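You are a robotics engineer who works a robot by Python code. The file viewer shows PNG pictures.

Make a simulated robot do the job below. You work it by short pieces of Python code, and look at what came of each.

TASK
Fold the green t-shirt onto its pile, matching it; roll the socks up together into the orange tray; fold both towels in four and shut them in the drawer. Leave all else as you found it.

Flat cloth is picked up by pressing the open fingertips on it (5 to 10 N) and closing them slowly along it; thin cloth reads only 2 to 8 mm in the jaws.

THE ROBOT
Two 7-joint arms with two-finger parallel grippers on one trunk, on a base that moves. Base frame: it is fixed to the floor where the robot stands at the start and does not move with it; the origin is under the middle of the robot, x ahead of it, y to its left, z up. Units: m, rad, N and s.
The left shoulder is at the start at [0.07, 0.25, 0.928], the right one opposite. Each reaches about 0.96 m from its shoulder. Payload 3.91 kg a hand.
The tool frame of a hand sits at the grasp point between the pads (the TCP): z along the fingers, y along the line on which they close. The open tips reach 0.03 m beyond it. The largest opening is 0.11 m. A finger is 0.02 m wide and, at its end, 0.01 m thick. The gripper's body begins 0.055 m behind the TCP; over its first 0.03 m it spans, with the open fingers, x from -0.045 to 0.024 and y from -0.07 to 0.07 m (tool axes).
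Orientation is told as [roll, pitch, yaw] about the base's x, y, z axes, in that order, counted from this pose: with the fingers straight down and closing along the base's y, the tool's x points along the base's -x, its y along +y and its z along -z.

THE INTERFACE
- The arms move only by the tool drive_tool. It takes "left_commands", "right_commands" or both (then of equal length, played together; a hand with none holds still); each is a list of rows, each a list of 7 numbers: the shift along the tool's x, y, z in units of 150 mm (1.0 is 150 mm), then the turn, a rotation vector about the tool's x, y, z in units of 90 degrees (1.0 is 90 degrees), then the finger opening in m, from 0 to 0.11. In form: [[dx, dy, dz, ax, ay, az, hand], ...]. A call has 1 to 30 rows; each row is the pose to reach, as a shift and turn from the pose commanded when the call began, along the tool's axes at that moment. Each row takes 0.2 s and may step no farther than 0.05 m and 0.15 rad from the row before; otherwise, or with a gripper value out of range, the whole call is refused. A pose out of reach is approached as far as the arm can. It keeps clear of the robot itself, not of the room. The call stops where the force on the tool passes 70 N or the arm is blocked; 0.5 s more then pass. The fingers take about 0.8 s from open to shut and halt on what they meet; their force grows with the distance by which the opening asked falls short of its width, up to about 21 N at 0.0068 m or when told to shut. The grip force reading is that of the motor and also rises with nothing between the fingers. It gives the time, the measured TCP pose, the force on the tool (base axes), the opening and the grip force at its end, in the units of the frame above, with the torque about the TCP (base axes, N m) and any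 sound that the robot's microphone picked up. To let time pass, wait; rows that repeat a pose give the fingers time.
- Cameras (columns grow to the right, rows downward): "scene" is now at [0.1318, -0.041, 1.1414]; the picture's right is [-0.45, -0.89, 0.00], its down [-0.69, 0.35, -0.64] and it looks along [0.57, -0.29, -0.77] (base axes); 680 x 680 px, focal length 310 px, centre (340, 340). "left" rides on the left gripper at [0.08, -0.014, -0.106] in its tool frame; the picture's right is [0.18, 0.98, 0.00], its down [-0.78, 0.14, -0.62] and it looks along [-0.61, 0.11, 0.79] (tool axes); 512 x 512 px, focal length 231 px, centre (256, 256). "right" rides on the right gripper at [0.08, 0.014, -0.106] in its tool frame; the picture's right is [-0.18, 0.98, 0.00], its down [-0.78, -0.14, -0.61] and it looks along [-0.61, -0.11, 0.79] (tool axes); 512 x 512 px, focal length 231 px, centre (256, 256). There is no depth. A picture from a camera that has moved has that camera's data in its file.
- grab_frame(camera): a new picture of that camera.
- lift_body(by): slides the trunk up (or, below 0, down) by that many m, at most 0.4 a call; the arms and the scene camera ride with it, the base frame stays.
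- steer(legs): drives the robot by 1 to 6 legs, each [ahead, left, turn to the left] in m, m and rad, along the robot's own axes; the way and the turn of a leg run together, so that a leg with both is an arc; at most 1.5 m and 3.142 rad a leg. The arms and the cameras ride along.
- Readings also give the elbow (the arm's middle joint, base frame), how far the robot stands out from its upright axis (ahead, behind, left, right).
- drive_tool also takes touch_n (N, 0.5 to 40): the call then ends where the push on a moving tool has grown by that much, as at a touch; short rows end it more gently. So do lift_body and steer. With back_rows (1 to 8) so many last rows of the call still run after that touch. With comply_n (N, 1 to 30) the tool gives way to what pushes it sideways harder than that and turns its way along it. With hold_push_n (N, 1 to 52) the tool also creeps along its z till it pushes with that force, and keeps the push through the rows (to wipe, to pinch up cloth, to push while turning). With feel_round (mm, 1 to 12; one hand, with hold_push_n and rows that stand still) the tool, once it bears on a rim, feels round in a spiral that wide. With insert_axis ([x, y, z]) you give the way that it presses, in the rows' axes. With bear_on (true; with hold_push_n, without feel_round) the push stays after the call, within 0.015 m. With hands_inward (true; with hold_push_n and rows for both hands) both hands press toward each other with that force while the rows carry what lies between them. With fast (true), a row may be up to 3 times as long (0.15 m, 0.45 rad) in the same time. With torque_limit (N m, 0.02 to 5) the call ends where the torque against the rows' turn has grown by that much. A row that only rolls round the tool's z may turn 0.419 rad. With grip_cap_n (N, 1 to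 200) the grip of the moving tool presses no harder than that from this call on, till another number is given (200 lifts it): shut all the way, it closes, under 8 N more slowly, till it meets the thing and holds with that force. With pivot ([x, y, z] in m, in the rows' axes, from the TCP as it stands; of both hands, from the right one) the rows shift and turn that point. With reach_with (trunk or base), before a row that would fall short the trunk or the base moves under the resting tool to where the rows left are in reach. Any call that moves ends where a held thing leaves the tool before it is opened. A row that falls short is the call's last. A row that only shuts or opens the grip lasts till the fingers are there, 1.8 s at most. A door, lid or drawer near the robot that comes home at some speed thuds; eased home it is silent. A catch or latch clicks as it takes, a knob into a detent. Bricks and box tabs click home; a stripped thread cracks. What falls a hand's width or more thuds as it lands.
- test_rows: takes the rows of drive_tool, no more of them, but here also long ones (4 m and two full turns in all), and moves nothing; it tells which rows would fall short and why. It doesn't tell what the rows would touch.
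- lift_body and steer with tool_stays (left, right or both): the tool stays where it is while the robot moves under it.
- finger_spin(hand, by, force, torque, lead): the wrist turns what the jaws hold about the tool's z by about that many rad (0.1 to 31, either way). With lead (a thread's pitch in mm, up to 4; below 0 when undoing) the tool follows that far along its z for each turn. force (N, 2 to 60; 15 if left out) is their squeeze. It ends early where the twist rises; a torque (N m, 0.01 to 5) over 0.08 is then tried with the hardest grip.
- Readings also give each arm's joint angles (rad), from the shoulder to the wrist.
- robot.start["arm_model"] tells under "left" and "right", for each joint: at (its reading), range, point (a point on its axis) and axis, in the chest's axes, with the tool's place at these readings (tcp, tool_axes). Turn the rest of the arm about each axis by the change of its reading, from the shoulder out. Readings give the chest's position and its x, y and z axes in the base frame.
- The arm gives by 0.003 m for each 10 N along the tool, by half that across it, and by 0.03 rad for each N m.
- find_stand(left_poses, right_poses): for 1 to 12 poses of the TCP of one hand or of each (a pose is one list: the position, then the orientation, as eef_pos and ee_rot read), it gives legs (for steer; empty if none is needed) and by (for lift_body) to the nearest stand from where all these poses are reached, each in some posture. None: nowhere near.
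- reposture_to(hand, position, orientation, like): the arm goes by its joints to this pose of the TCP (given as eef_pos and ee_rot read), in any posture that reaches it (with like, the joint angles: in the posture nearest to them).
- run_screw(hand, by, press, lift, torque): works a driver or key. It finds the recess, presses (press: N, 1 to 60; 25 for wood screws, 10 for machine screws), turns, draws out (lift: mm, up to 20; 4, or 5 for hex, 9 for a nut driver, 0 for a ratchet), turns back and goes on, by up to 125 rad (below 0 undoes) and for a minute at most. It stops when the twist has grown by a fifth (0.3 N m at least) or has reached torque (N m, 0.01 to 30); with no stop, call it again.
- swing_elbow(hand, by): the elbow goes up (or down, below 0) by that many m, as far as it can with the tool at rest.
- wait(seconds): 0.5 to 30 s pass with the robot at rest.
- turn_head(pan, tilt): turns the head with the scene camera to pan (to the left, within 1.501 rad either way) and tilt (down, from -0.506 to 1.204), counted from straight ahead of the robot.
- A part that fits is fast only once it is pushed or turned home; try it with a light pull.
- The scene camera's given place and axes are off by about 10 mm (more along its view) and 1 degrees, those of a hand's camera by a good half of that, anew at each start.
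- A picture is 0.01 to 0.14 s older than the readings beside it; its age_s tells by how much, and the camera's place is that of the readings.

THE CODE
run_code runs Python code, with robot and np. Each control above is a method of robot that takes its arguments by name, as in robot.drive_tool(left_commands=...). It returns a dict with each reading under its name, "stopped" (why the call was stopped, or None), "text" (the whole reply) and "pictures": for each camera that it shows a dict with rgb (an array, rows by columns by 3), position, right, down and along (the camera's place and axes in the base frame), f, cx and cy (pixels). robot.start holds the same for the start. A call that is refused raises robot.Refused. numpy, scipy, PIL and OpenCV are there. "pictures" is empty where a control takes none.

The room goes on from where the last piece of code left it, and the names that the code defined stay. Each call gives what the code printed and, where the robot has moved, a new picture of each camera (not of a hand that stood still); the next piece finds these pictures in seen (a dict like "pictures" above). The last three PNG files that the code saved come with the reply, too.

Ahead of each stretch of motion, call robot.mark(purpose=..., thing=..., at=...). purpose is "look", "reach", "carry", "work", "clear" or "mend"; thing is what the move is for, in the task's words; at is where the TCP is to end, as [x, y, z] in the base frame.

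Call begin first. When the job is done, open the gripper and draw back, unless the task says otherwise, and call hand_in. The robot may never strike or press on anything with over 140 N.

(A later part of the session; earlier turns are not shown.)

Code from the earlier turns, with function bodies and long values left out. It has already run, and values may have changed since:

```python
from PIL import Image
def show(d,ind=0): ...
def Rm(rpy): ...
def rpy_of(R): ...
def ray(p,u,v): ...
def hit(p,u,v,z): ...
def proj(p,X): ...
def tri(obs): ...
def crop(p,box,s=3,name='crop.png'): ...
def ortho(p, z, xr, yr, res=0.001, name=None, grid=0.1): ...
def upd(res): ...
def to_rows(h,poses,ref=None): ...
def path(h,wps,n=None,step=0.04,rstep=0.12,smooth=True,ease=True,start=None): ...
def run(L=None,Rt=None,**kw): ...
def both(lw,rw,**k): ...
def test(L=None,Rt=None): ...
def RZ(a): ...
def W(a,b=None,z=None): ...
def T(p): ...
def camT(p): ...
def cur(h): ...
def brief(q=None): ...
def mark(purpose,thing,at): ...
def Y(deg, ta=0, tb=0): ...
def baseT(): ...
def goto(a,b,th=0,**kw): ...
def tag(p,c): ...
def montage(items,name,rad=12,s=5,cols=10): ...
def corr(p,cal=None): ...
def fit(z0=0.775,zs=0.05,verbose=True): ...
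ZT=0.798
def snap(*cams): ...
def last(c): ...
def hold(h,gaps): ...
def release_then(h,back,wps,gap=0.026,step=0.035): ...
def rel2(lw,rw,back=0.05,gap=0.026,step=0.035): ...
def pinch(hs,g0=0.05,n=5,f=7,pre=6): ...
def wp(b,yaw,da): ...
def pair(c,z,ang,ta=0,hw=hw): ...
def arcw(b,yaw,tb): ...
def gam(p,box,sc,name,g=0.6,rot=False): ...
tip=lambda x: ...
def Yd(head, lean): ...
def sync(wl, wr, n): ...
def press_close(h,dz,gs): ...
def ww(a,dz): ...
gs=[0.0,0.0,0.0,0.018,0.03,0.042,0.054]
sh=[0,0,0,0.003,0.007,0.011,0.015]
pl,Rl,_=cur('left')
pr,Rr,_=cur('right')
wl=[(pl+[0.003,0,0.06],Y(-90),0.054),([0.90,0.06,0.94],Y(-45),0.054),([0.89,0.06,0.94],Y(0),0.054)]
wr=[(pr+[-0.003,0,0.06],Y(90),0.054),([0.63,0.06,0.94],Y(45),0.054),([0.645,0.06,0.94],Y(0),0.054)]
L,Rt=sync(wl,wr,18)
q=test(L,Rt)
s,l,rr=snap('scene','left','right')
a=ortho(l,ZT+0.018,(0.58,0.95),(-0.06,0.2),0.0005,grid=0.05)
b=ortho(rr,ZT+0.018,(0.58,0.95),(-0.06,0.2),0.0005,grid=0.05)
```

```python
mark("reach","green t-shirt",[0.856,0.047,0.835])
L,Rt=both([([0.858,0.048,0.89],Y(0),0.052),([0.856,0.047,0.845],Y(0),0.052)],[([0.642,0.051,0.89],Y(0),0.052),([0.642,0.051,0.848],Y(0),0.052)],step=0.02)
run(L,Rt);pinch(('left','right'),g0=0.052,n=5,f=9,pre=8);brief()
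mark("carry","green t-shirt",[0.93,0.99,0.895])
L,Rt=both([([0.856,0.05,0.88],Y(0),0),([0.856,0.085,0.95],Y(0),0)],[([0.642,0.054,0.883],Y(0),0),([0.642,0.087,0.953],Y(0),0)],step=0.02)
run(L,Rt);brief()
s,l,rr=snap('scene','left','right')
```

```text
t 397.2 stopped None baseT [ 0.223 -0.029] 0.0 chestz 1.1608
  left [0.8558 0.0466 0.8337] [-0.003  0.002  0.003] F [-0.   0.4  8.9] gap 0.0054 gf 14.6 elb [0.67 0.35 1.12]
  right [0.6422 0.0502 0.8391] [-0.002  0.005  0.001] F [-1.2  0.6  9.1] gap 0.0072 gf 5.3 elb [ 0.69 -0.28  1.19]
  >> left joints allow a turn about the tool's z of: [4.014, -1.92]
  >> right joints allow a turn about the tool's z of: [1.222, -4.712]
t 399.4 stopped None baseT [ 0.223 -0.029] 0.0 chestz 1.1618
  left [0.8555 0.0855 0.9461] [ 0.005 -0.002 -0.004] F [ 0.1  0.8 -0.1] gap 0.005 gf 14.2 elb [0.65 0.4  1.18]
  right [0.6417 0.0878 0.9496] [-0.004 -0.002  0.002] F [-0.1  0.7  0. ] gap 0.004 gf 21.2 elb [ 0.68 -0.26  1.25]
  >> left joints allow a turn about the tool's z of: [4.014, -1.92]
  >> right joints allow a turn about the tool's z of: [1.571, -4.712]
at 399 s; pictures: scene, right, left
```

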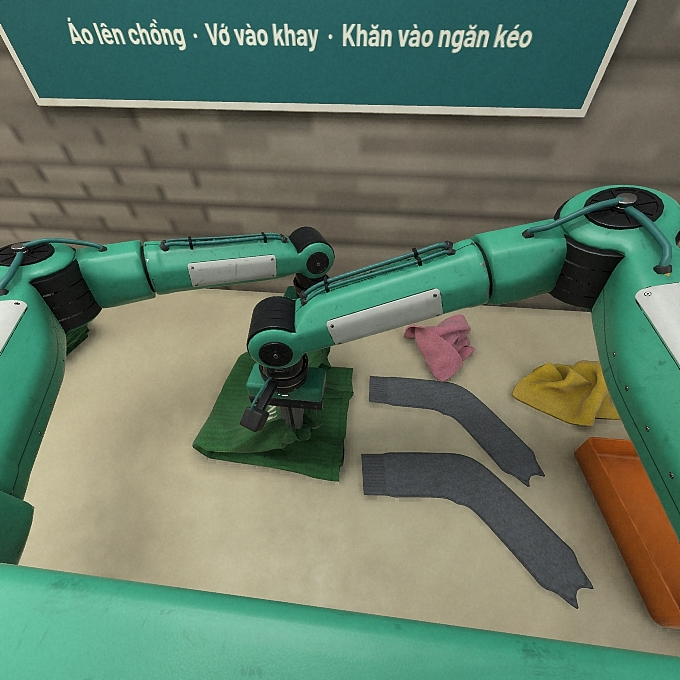

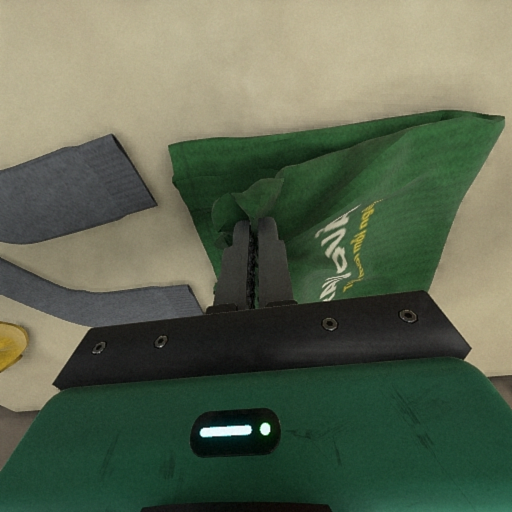

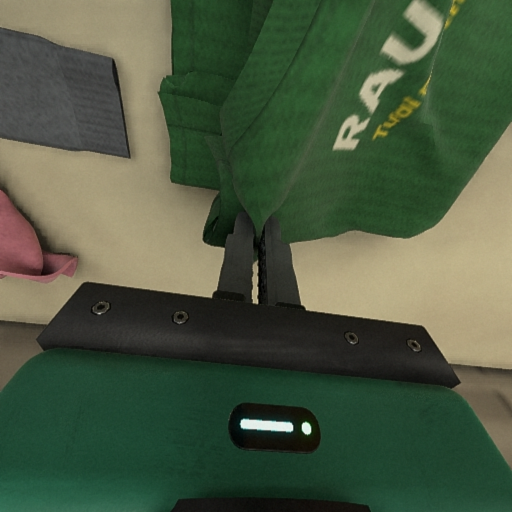

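```python
mark("mend","green t-shirt",[0.856,0.02,0.836])
L,Rt=both([([0.856,0.058,0.885],Y(0,0,-18),0),([0.856,0.055,0.85],Y(0,0,-15),0),([0.856,0.054,0.841],Y(0,0,0),0)],[([0.636,0.06,0.888],Y(0,0,-18),0),([0.636,0.058,0.853],Y(0,0,-15),0),([0.636,0.057,0.844],Y(0,0,0),0)],step=0.016,rstep=0.1)
run(L,Rt);brief()
pl,Rl,_=cur('left');pr,Rr,_=cur('right')
gs=[0.016,0.03,0.044,0.058,0.066];up=[0,0,0,0,0.004]
L=[(pl+[0,0,u],Rl,g) for g,u in zip(gs,up)];Rt=[(pr+[0,0,u],Rr,g) for g,u in zip(gs,up)]
wl=[(pl+[0,-0.005,0.04],Y(0,0,4),0.066),([0.856,0.02,0.895],Y(0,0,8),0.066)];wr=[(pr+[0,-0.005,0.04],Y(0,0,4),0.066),([0.636,0.02,0.895],Y(0,0,8),0.066)]
L+=path('left',wl,start=L[-1],n=5);Rt+=path('right',wr,start=Rt[-1],n=5)
run(L,Rt);brief()
s,l,rr=snap('scene','left','right')
a=ortho(l,ZT+0.012,(0.58,0.95),(-0.08,0.18),0.0005,grid=0.05);b=ortho(rr,ZT+0.012,(0.58,0.95),(-0.08,0.18),0.0005,grid=0.05)
Image.fromarray((255*(np.hstack([a,b])/255.)**0.65).astype(np.uint8)).save('a.png')
```

```text
t 402.0 stopped None baseT [ 0.223 -0.029] 0.0 chestz 1.1613
  left [0.8564 0.0527 0.842 ] [-0.002  0.     0.005] F [-0.1 -0.1  1.8] gap 0.005 gf 14.4 elb [0.67 0.36 1.12]
  right [0.6356 0.0562 0.8455] [ 0.    -0.002 -0.006] F [ 0.1 -0.5  3.4] gap 0.004 gf 21.0 elb [ 0.69 -0.27  1.2 ]
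  >> left joints allow a turn about the tool's z of: [4.014, -1.92]
  >> right joints allow a turn about the tool's z of: [1.222, -4.712]
t 405.3 stopped None baseT [ 0.223 -0.029] 0.0 chestz 1.162
  left [0.8557 0.0201 0.8944] [ 0.141  0.004 -0.003] F [0.6 0.3 0.3] gap 0.0655 gf 0.1 elb [0.68 0.31 1.16]
  right [0.6368 0.0208 0.8933] [ 0.145 -0.003  0.003] F [0.1 0.8 0.7] gap 0.0662 gf 0.0 elb [ 0.68 -0.35  1.23]
  >> left joints allow a turn about the tool's z of: [4.014, -1.745]
  >> right joints allow a turn about the tool's z of: [1.222, -4.712]
at 405 s; pictures: scene, right, left, a.png
```

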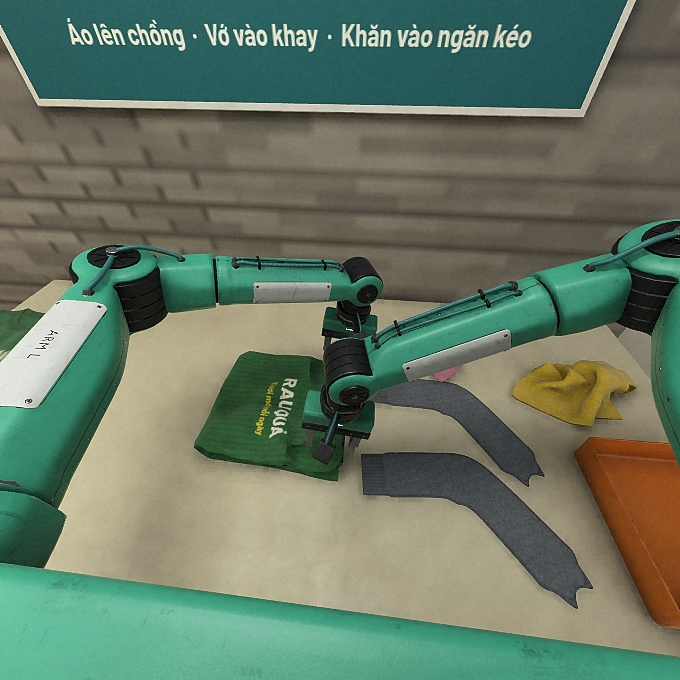

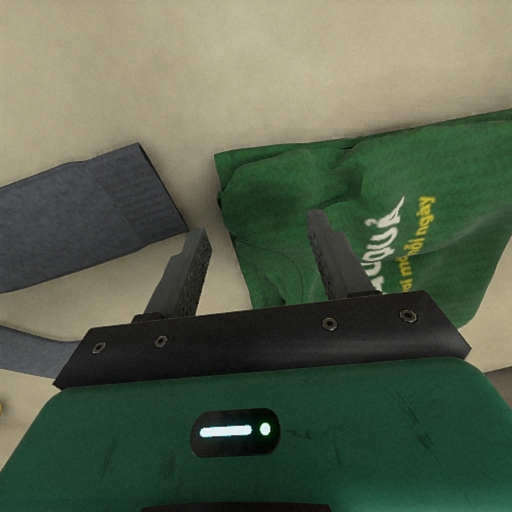

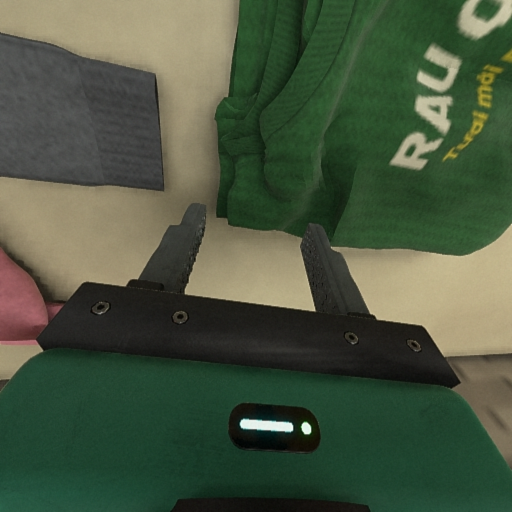

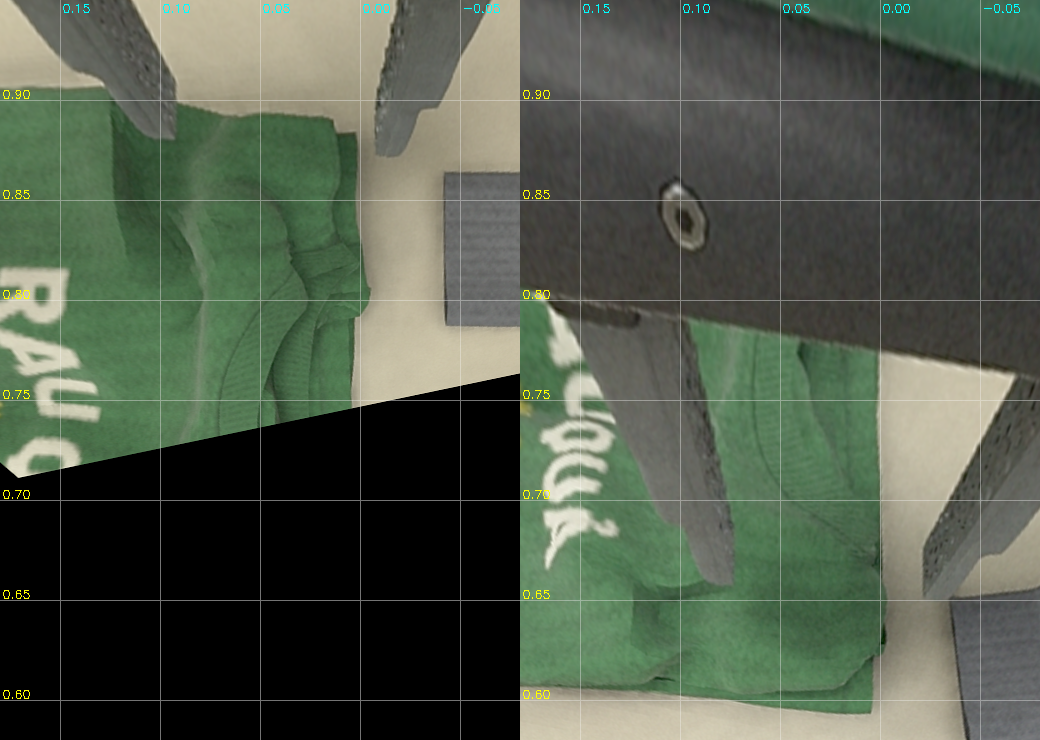

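```python
s,l,rr = snap('scene','left','right')
brief()
from PIL import Image
Image.fromarray(s['rgb']).save('s.png'); Image.fromarray(l['rgb']).save('l.png'); Image.fromarray(rr['rgb']).save('r.png')
```

```text
t 405.3 stopped None baseT [ 0.223 -0.029] 0.0 chestz 1.162
  left [0.8557 0.0201 0.8944] [ 0.141  0.004 -0.003] F [0.6 0.3 0.3] gap 0.0655 gf 0.1 elb [0.68 0.31 1.16]
  right [0.6368 0.0208 0.8933] [ 0.145 -0.003  0.003] F [0.1 0.8 0.7] gap 0.0662 gf 0.0 elb [ 0.68 -0.35  1.23]
  >> left joints allow a turn about the tool's z of: [4.014, -1.745]
  >> right joints allow a turn about the tool's z of: [1.222, -4.712]
at 405 s; pictures: s.png, l.png, r.png
```

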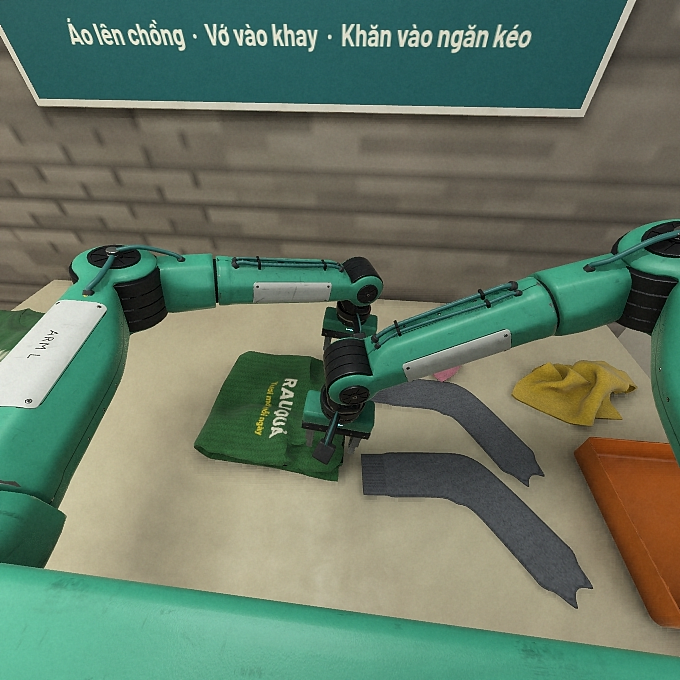

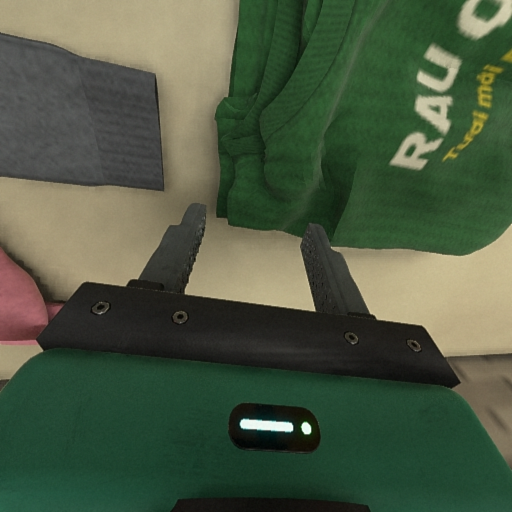

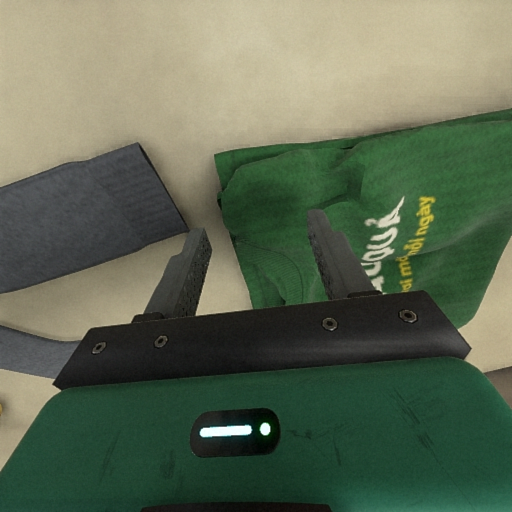

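```python
gam(l,(150,0,400,260),4,'l2.png',0.6,True)
gam(rr,(170,100,420,330),4,'r2.png',0.6,True)
ortho(s,0.81,(0.5,1.0),(-0.15,0.45),0.0007,'o.png',0.05)
import dis
print(tip(cur('left')), tip(cur('right')))
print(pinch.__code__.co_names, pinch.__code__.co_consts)
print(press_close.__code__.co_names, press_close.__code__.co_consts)
```

```text
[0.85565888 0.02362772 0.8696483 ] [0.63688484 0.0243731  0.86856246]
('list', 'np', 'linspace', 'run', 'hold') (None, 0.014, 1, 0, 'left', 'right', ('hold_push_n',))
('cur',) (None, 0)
at 405 s; pictures: l2.png, r2.png, o.png
```

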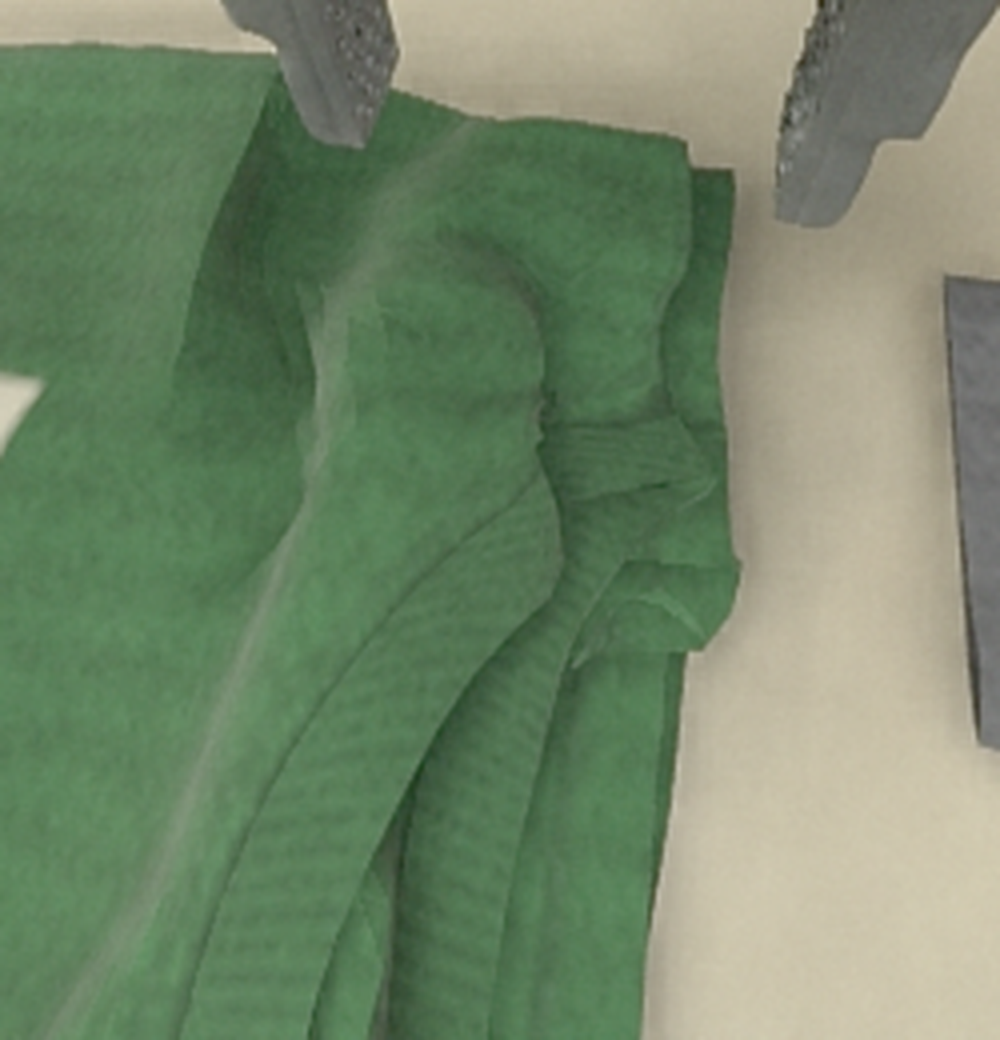

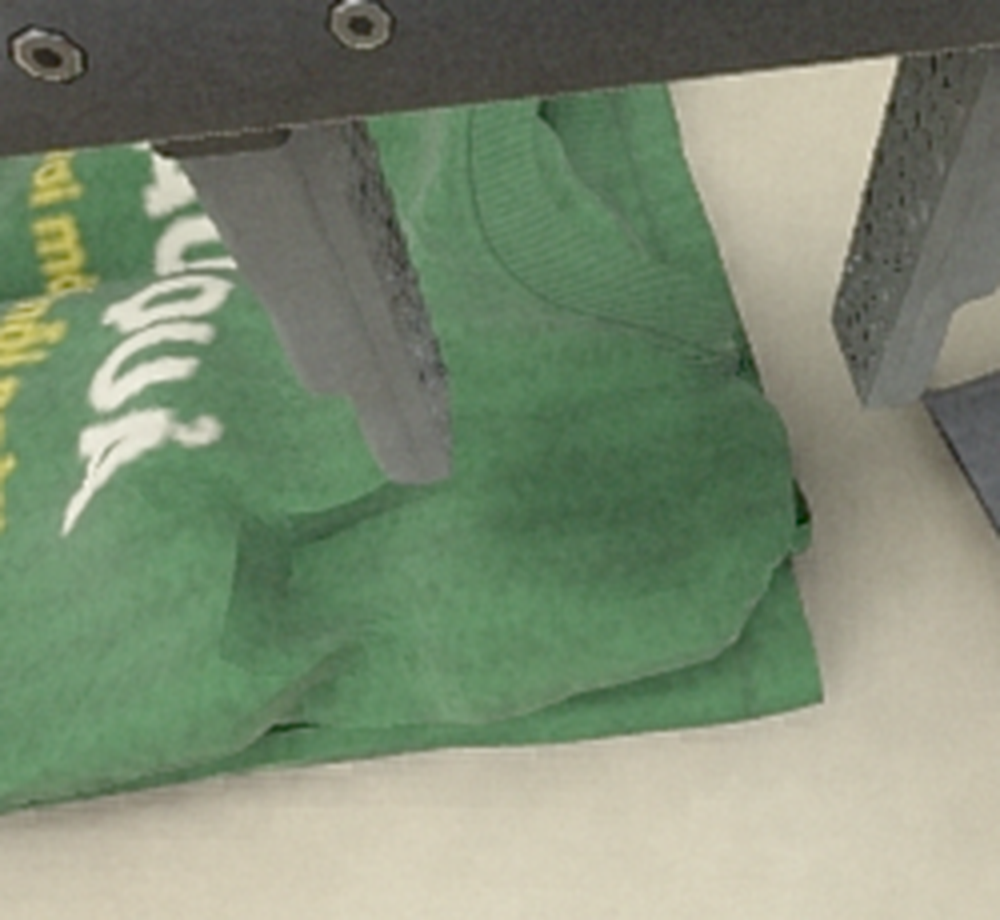

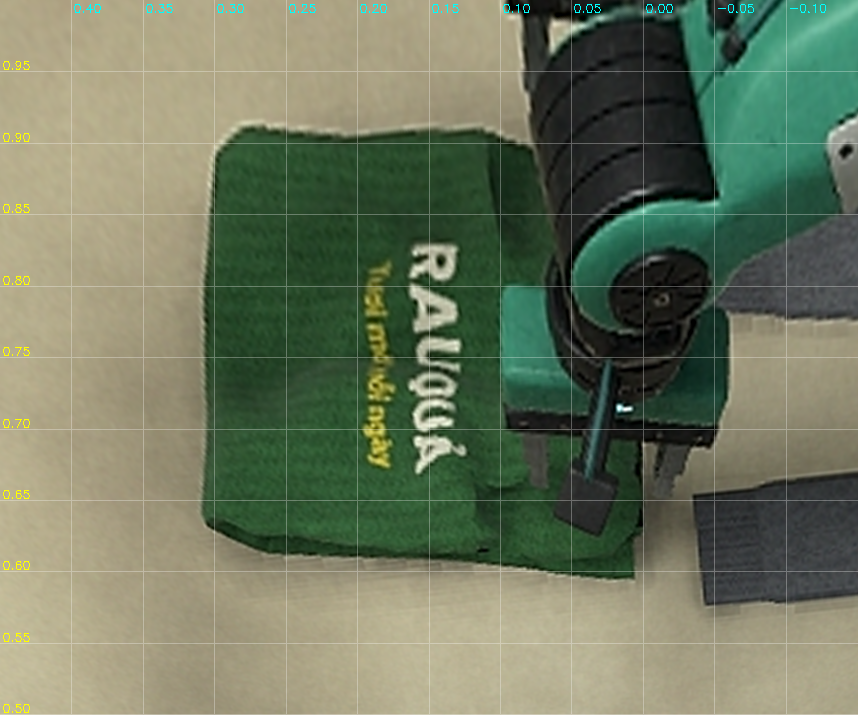

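```python
for nm,(u,v),z in [('hem far corner',(217,218),0.802),('hem',(218,150),0.802),('hem2',(229,95),0.802),('shoulder far corner',(228,224),0.81),('sock corner',(163,190),0.802),('sock corner2',(157,73),0.802)]:
    print('L',nm,np.round(hit(l,u,v,z),4))
for nm,(u,v),z in [('hem near corner',(214,154),0.802),('hem',(219,200),0.802),('hem2',(252,305),0.802),('shoulder',(222,190),0.815),('sock corner',(139,143),0.802),('sock corner2',(189,232),0.802)]:
    print('R',nm,np.round(hit(rr,u,v,z),4))
ortho(l,0.803,(0.72,0.95),(-0.08,0.15),0.0003,'ol.png',0.02)
ortho(rr,0.803,(0.54,0.77),(-0.08,0.15),0.0003,'or.png',0.02)
```

```text
L hem far corner [0.8891 0.0032 0.802 ]
L hem [ 0.828  -0.0009  0.802 ]
L hem2 [0.7909 0.0037 0.802 ]
L shoulder far corner [0.8898 0.0134 0.81  ]
L sock corner [ 0.8668 -0.0441  0.802 ]
L sock corner2 [ 0.7872 -0.0431  0.802 ]
R hem near corner [0.5948 0.0043 0.802 ]
R hem [ 0.6321 -0.0021  0.802 ]
R hem2 [7.752e-01 2.000e-04 8.020e-01]
R shoulder [0.6193 0.0038 0.815 ]
R sock corner [ 0.5763 -0.0465  0.802 ]
R sock corner2 [ 0.6561 -0.0378  0.802 ]
at 405 s; pictures: ol.png, or.png
```

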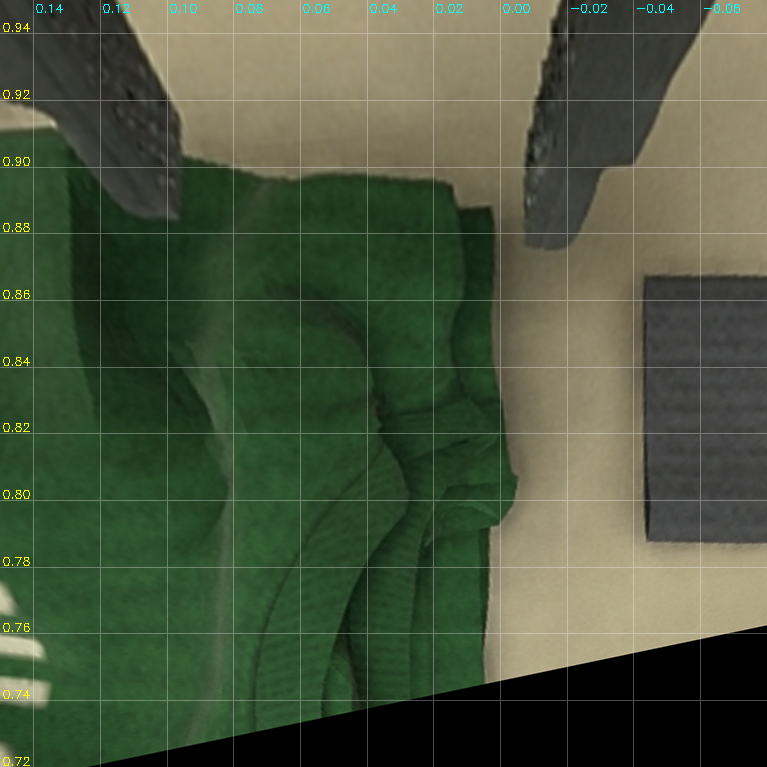

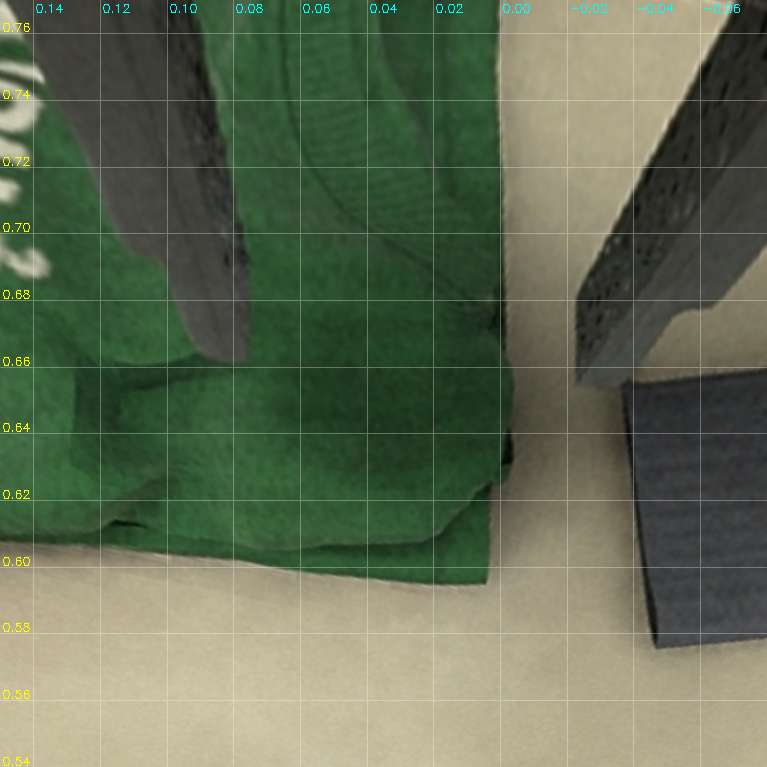

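```python
mark('reach','green t-shirt, collar end of the folded packet',(0.745,0.019,0.835))
Rs=Y(0,0,8)
L,Rt=both([((0.857,0.020,0.842),Rs,0.066)],[((0.634,0.018,0.846),Rs,0.066)],step=0.02)
run(L,Rt); brief()
r=run(hold('left',[0.066]*6),hold('right',[0.066]*6),hold_push_n=7)
brief()
print(r['text'][:1500])
l,rr=snap('left','right')
gam(l,(130,90,400,330),4,'l2.png',0.6,True)
gam(rr,(130,90,400,330),4,'r2.png',0.6,True)
```

```text
t 406.6 stopped None baseT [ 0.223 -0.029] 0.0 chestz 1.1621
  left [0.8572 0.0202 0.8413] [ 0.141 -0.004 -0.003] F [0.5 0.2 0.7] gap 0.0655 gf 0.1 elb [0.68 0.31 1.13]
  right [0.6336 0.0172 0.8464] [ 0.134 -0.002  0.003] F [-0.1  0.4  0.4] gap 0.0662 gf 0.0 elb [ 0.69 -0.34  1.19]
  >> left joints allow a turn about the tool's z of: [4.014, -1.92]
  >> right joints allow a turn about the tool's z of: [1.222, -4.712]
t 408.2 stopped None baseT [ 0.223 -0.029] 0.0 chestz 1.1624
  left [0.8571 0.0217 0.8303] [ 0.136 -0.005 -0.003] F [ 0.5 -0.4  7.5] gap 0.0655 gf 0.1 elb [0.68 0.31 1.12]
  right [0.6332 0.0183 0.8377] [ 0.136 -0.002  0.003] F [0.3 0.4 1.8] gap 0.0662 gf 0.2 elb [ 0.69 -0.34  1.19]
  >> left joints allow a turn about the tool's z of: [4.014, -1.92]
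  >> right joints allow a turn about the tool's z of: [1.222, -4.712]
t: 408.2
left_eef_pos: [0.8309, 0.2116, 0.8303]
left_ee_rot: [0.136, -0.005, 0.221]
left_ft_force: [0.6, -0.3, 7.5]
left_mean force: [0.53, 0.14, 2.09]
left_ft_torque: [-0.26, 0.07, 0.01]
left_finger_gap: 0.0655
left_gripper_force: 0.1
left_joint angles: [1.482, 0.272, -1.812, 1.382, 1.466, -1.414, 1.138]
left_elbow: [0.5961, 0.4519, 1.123]
right_eef_pos: [0.6133, 0.1585, 0.8377]
right_ee_rot: [0.136, -0.002, 0.227]
right_ft_force: [0.2, 0.5, 1.8]
right_mean force: [0.02, 0.52, 1.06]
right_ft_torque: [-0.02, 0.0, -0.01]
right_finger_gap: 0.0662
right_gripper_force: 0.2
right_joint angles: [1.656, 0.183, -2.033, 1.988, 1.417, -0.998, 1.827]
right_elbow: [0.7459, -0.1748, 1.1882]
left joints allow a turn about the tool's z of: [4.014, -1.92]
right joints allow a turn about the tool's z of: [1.222, -4.712]
trunk travel left (down, up): [-0.596, 0.344]
robot x, y, heading: [0.2235, 0.0213, 0.224]
stands out: [0.69, 0.29, 0.42, 0.38]
chest position: [0.2278, 0.0206, 1.1624]
chest axes: [[0.9751, 0.2217, -0.0036], [-0.2217, 0.9751, -0.0001], [0.0035, 0.0009, 1.0]]
head pan, tilt: [0.099, 0.75]
at 408 s; pictures: scene, right, left, l2.png, r2.png
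```

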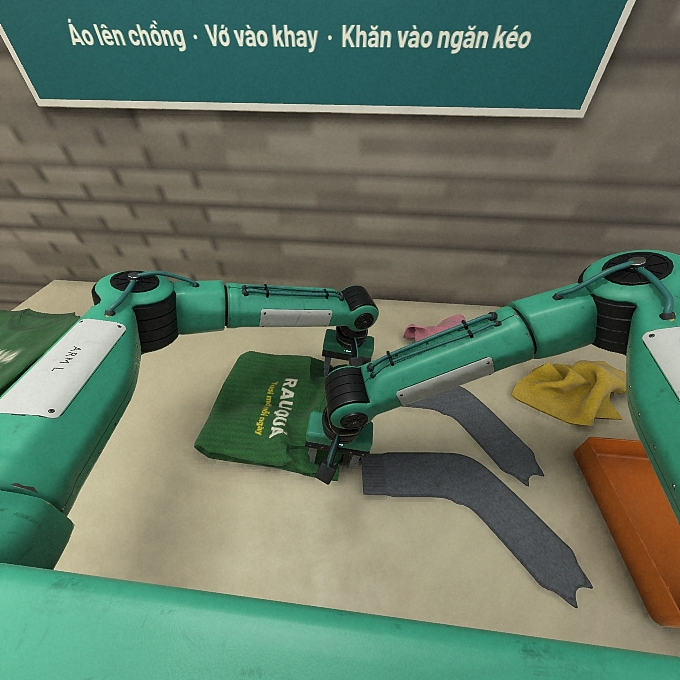

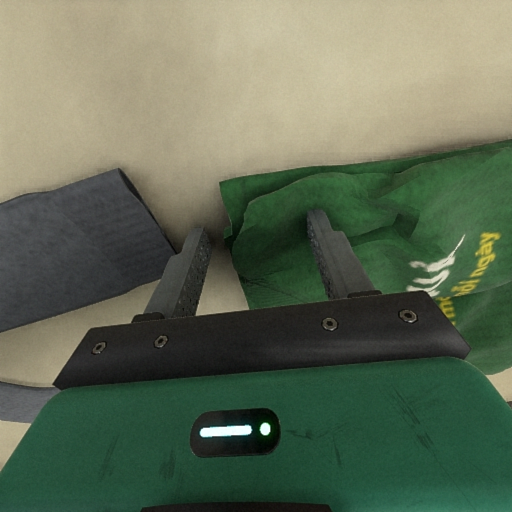

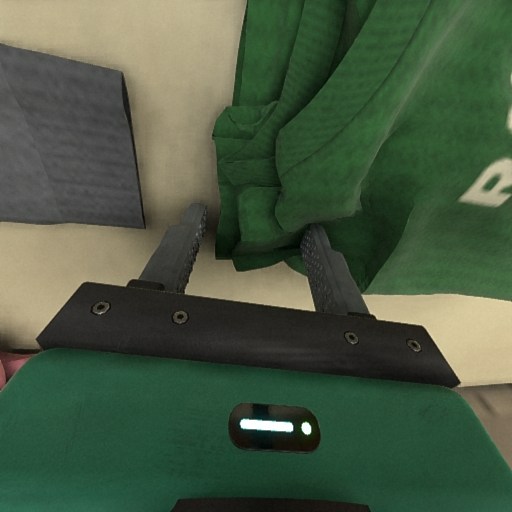

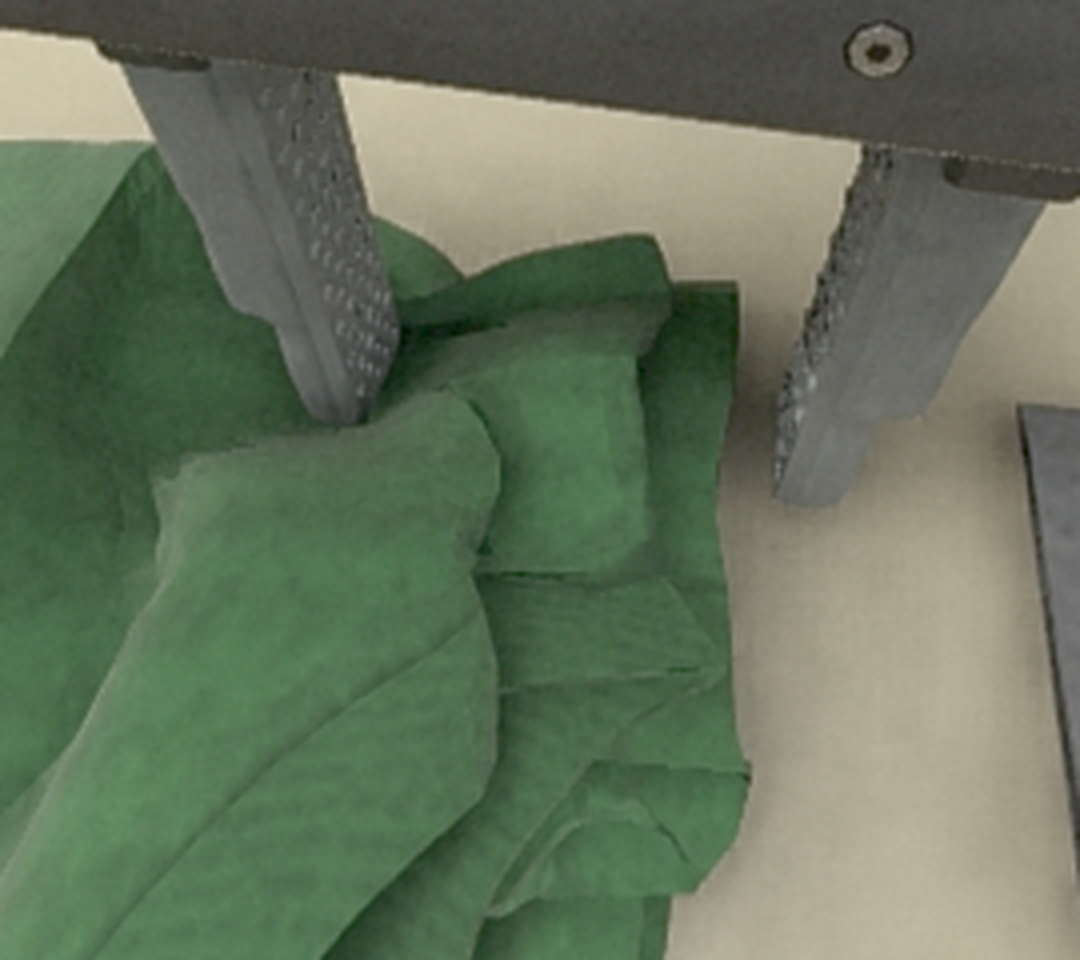

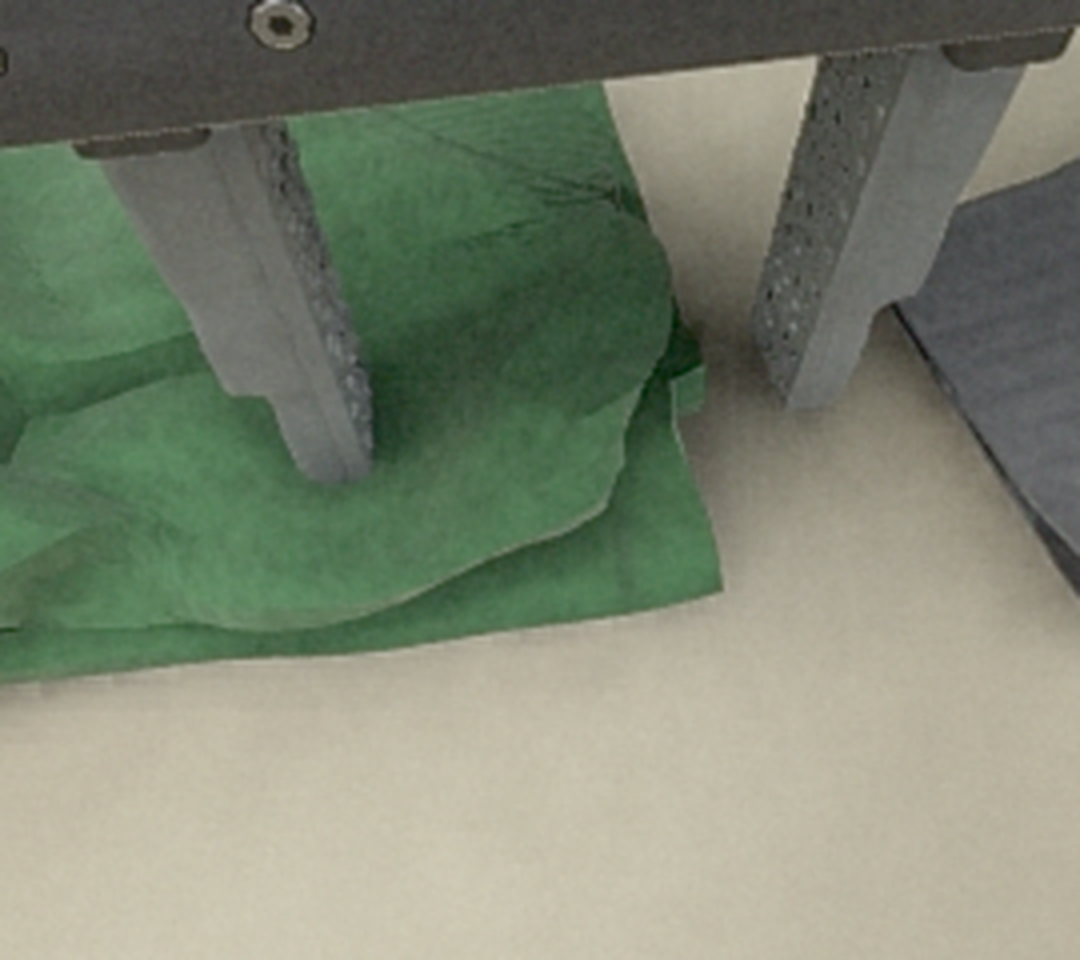

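```python
Rs=Y(0,0,4)
pl,pr=cur('left')[0],cur('right')[0]
L,Rt=sync([(pl+[0,0.002,-0.0025],Rs,0.066)],[(pr+[0,0.002,-0.005],Rs,0.066)],2)
L=L+[L[-1]]*3; Rt=Rt+[Rt[-1]]*3
r=run(L,Rt,hold_push_n=8)
brief()
print(r['left_ft_torque'],r['right_ft_torque'])
```

```text
t 409.5 stopped None baseT [ 0.223 -0.029] 0.0 chestz 1.1622
  left [0.8568 0.0231 0.8296] [ 0.082  0.    -0.001] F [ 0.9 -0.6  7.2] gap 0.0655 gf 0.0 elb [0.68 0.32 1.12]
  right [0.6332 0.0202 0.8356] [ 0.082  0.002 -0.006] F [ 0.1 -0.4  8.1] gap 0.0662 gf 0.0 elb [ 0.69 -0.32  1.19]
  >> left joints allow a turn about the tool's z of: [4.014, -1.92]
  >> right joints allow a turn about the tool's z of: [1.222, -4.712]
[0.11, 0.14, -0.01] [0.2, -0.01, -0.02]
at 409 s; pictures: scene, right, left
```

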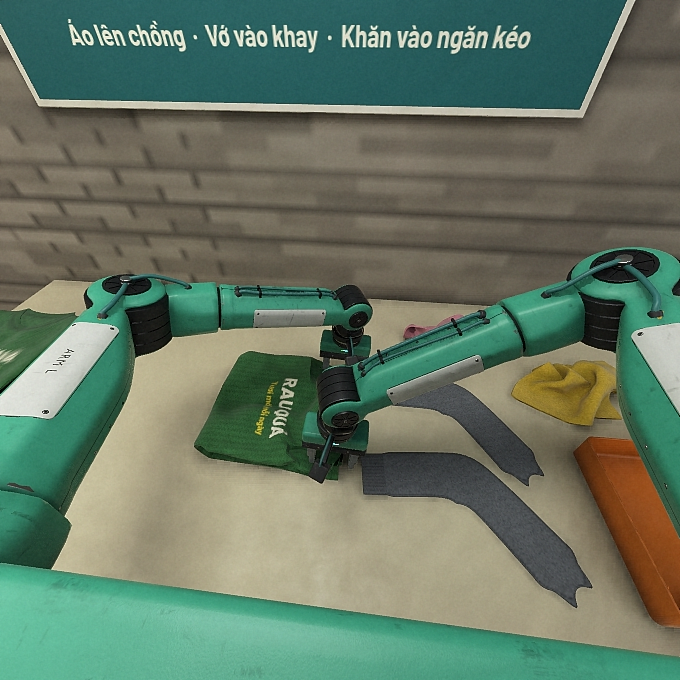

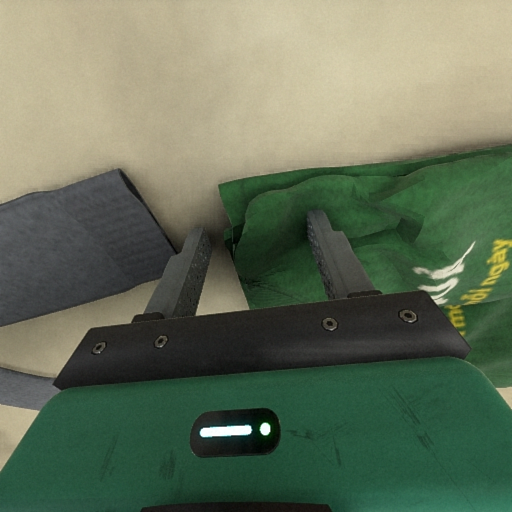

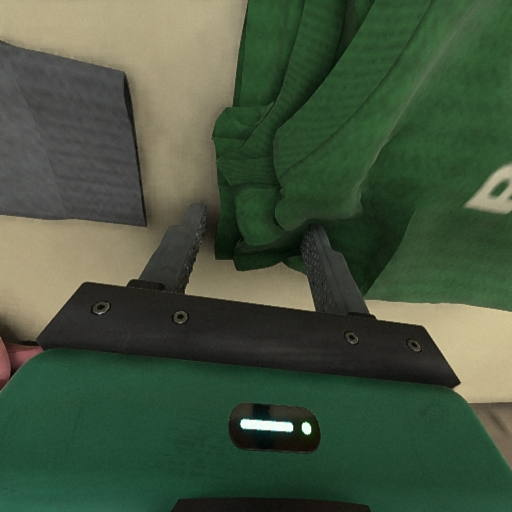

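```python
mark('reach','green t-shirt, all layers at the collar end',(0.745,0.045,0.83))
def scoop_rows(h,hh,gs,Lf=0.028,t=0.008,cap=15):
    p,R,g=cur(h)
    ytool=R[:,1]; ztool=R[:,2]
    inner=p+g/2*ytool+Lf*ztool
    out=[]
    for gg in gs:
        ge=max(gg,0.012)
        th=min(cap,np.degrees(np.arcsin(hh/(ge+t))))
        Rn=Y(0,0,th)
        out.append((inner-ge/2*Rn[:,1]-Lf*Rn[:,2],Rn,gg))
    return out
gs=[0.066,0.060,0.054,0.048,0.042,0.036,0.030,0.024,0.018,0.012,0.0,0.0]
wl=scoop_rows('left',0.0080,gs); wr=scoop_rows('right',0.0088,gs)
print([np.round(w[0],4) for w in wl]); print(cur('left')[1])
x=path('left',[((0.857,0.03,0.83),Y(0,0,8),0.05)],n=2)
print(type(x),x[0])
```

```text
[array([0.8569, 0.0222, 0.8286]), array([0.8569, 0.025 , 0.8287]), array([0.8569, 0.0277, 0.8287]), array([0.8569, 0.0303, 0.8287]), array([0.8569, 0.0329, 0.8287]), array([0.8569, 0.0353, 0.8286]), array([0.8569, 0.0375, 0.8286]), array([0.8569, 0.0395, 0.8285]), array([0.8569, 0.0421, 0.8291]), array([0.8569, 0.045 , 0.8299]), array([0.8569, 0.045 , 0.8299]), array([0.8569, 0.045 , 0.8299])]
[[-9.99999500e-01  9.96639717e-04  8.19081226e-05]
 [ 9.99999833e-04  9.96639385e-01  8.19080953e-02]
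 [ 0.00000000e+00  8.19081362e-02 -9.96639883e-01]]
<class 'list'> (array([0.85692409, 0.02657266, 0.8298    ]), array([[-9.99999875e-01,  4.97729872e-04,  4.81336519e-05],
       [ 4.99999979e-04,  9.93866376e-01,  1.10586510e-01],
       [ 7.20379106e-06,  1.10586520e-01, -9.93866501e-01]]), 0.058)
at 409 s; pictures: none, as the robot has not moved
```

```python
r=run(wl,wr); brief()
print(r['left_ft_torque'],r['right_ft_torque'])
l,rr=snap('left','right')
gam(l,(130,90,400,330),4,'l2.png',0.6,True)
gam(rr,(130,90,400,330),4,'r2.png',0.6,True)
```

```text
t 412.2 stopped None baseT [ 0.223 -0.029] 0.0 chestz 1.1623
  left [0.8568 0.0439 0.8307] [0.253 0.005 0.001] F [-1.2 -1.8 11.1] gap 0.0101 gf 20.9 elb [0.68 0.31 1.13]
  right [0.6336 0.0421 0.8361] [0.255 0.002 0.001] F [ 1.3 -0.9  8.6] gap 0.0097 gf 21.1 elb [ 0.69 -0.34  1.17]
  >> left joints allow a turn about the tool's z of: [4.014, -1.92]
  >> right joints allow a turn about the tool's z of: [1.222, -4.887]
[0.01, 0.2, 0.03] [-0.06, -0.08, -0.03]
at 412 s; pictures: scene, right, left, l2.png, r2.png
```

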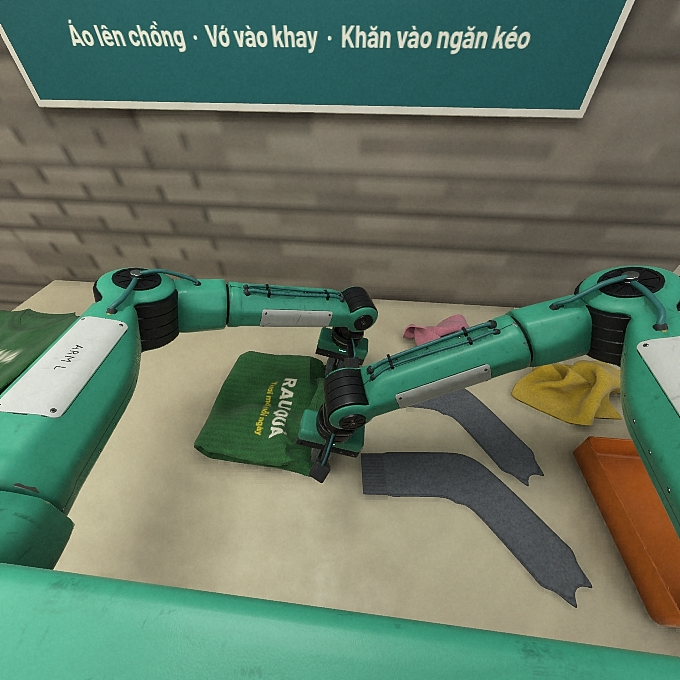

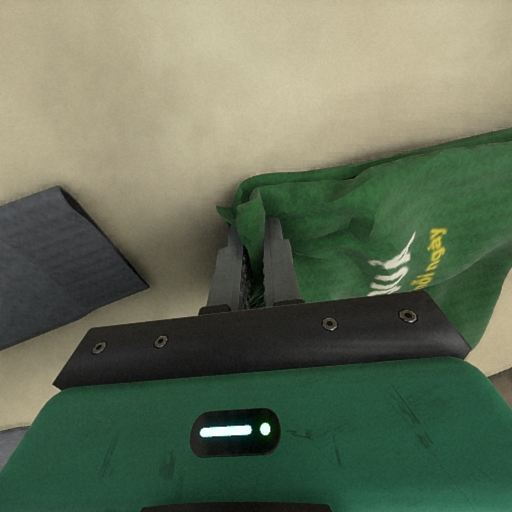

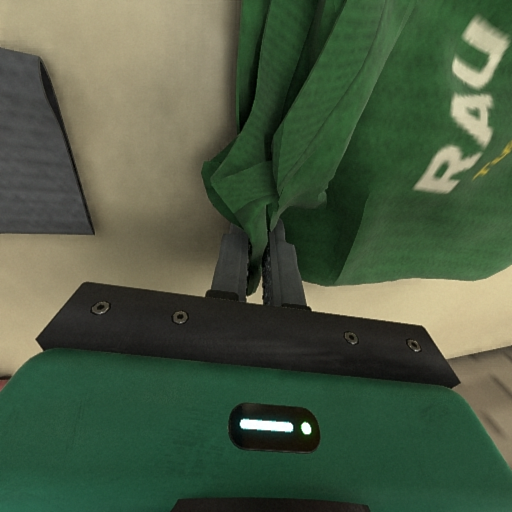

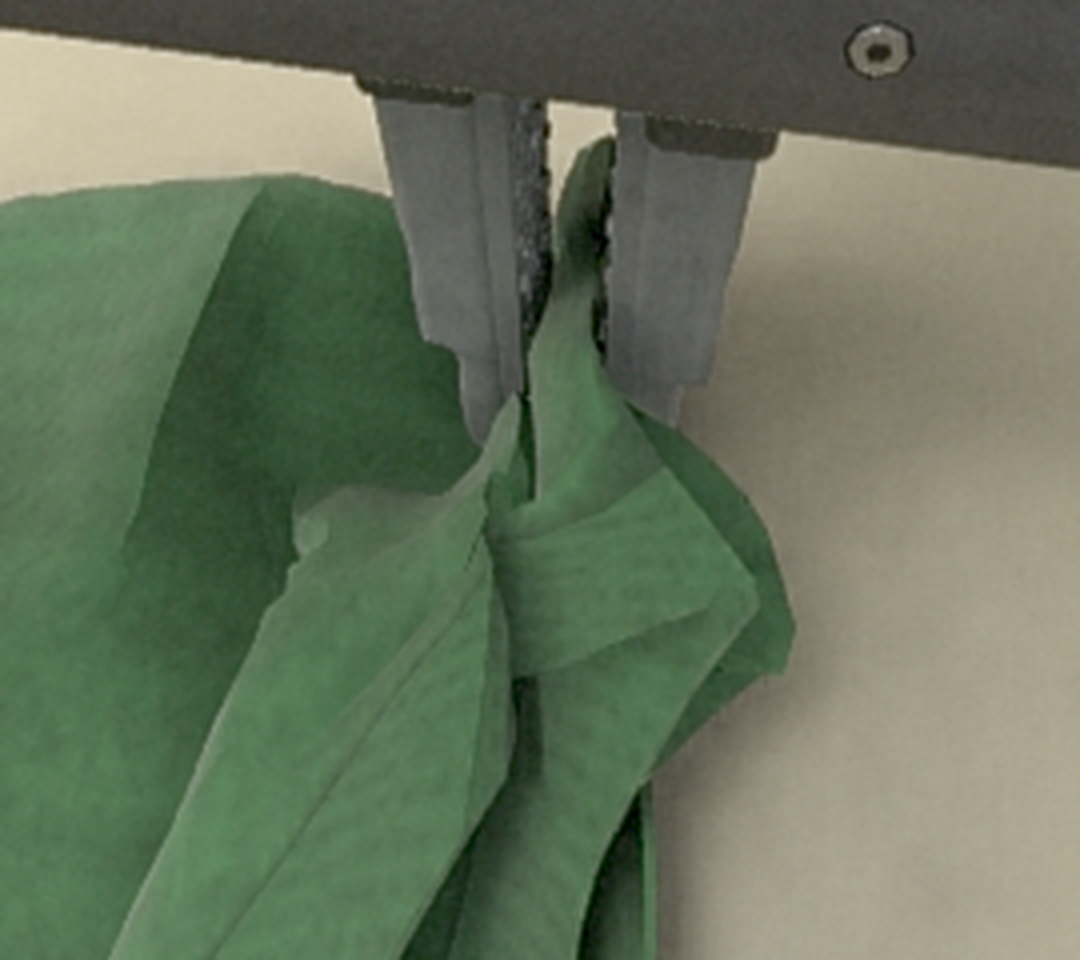

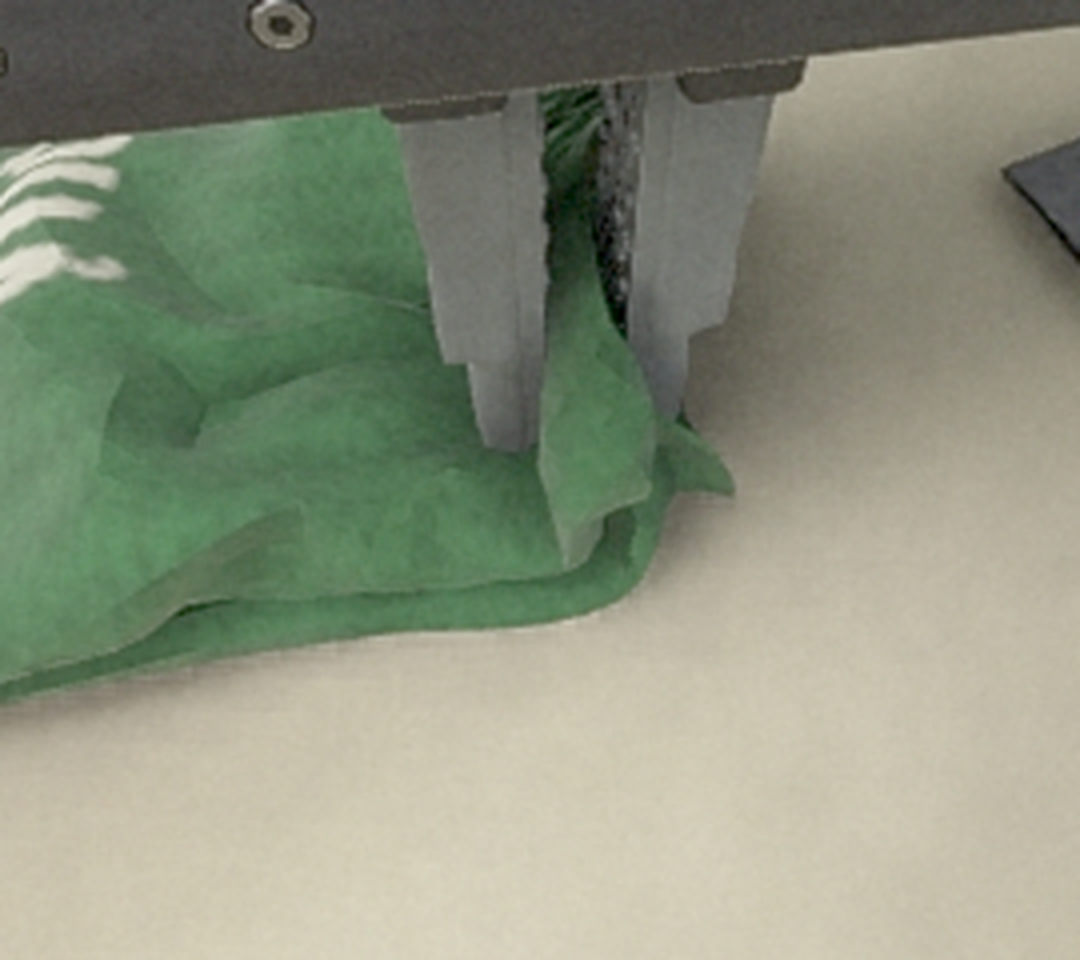

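```python
mark('carry','green t-shirt onto its pile',(0.745,0.07,0.935))
Rs=Y(0,0,12)
L,Rt=both([((0.857,0.07,0.932),Rs,0.0)],[((0.634,0.07,0.936),Rs,0.0)],step=0.025)
run(L,Rt); brief()
s,l,rr=snap('scene','left','right')
gam(s,(170,290,430,520),4,'s2.png',0.7)
```

```text
t 413.9 stopped None baseT [ 0.223 -0.029] 0.0 chestz 1.1589
  left [0.8572 0.0723 0.9272] [ 0.217 -0.004  0.003] F [ 0.3  0.1 -0.3] gap 0.0083 gf 17.3 elb [0.67 0.35 1.18]
  right [0.6344 0.0716 0.9321] [ 0.208  0.    -0.001] F [ 0.4  0.8 -0.3] gap 0.0083 gf 18.2 elb [ 0.68 -0.32  1.23]
  >> left joints allow a turn about the tool's z of: [4.014, -1.92]
  >> right joints allow a turn about the tool's z of: [1.222, -4.712]
at 414 s; pictures: scene, right, left, s2.png
```

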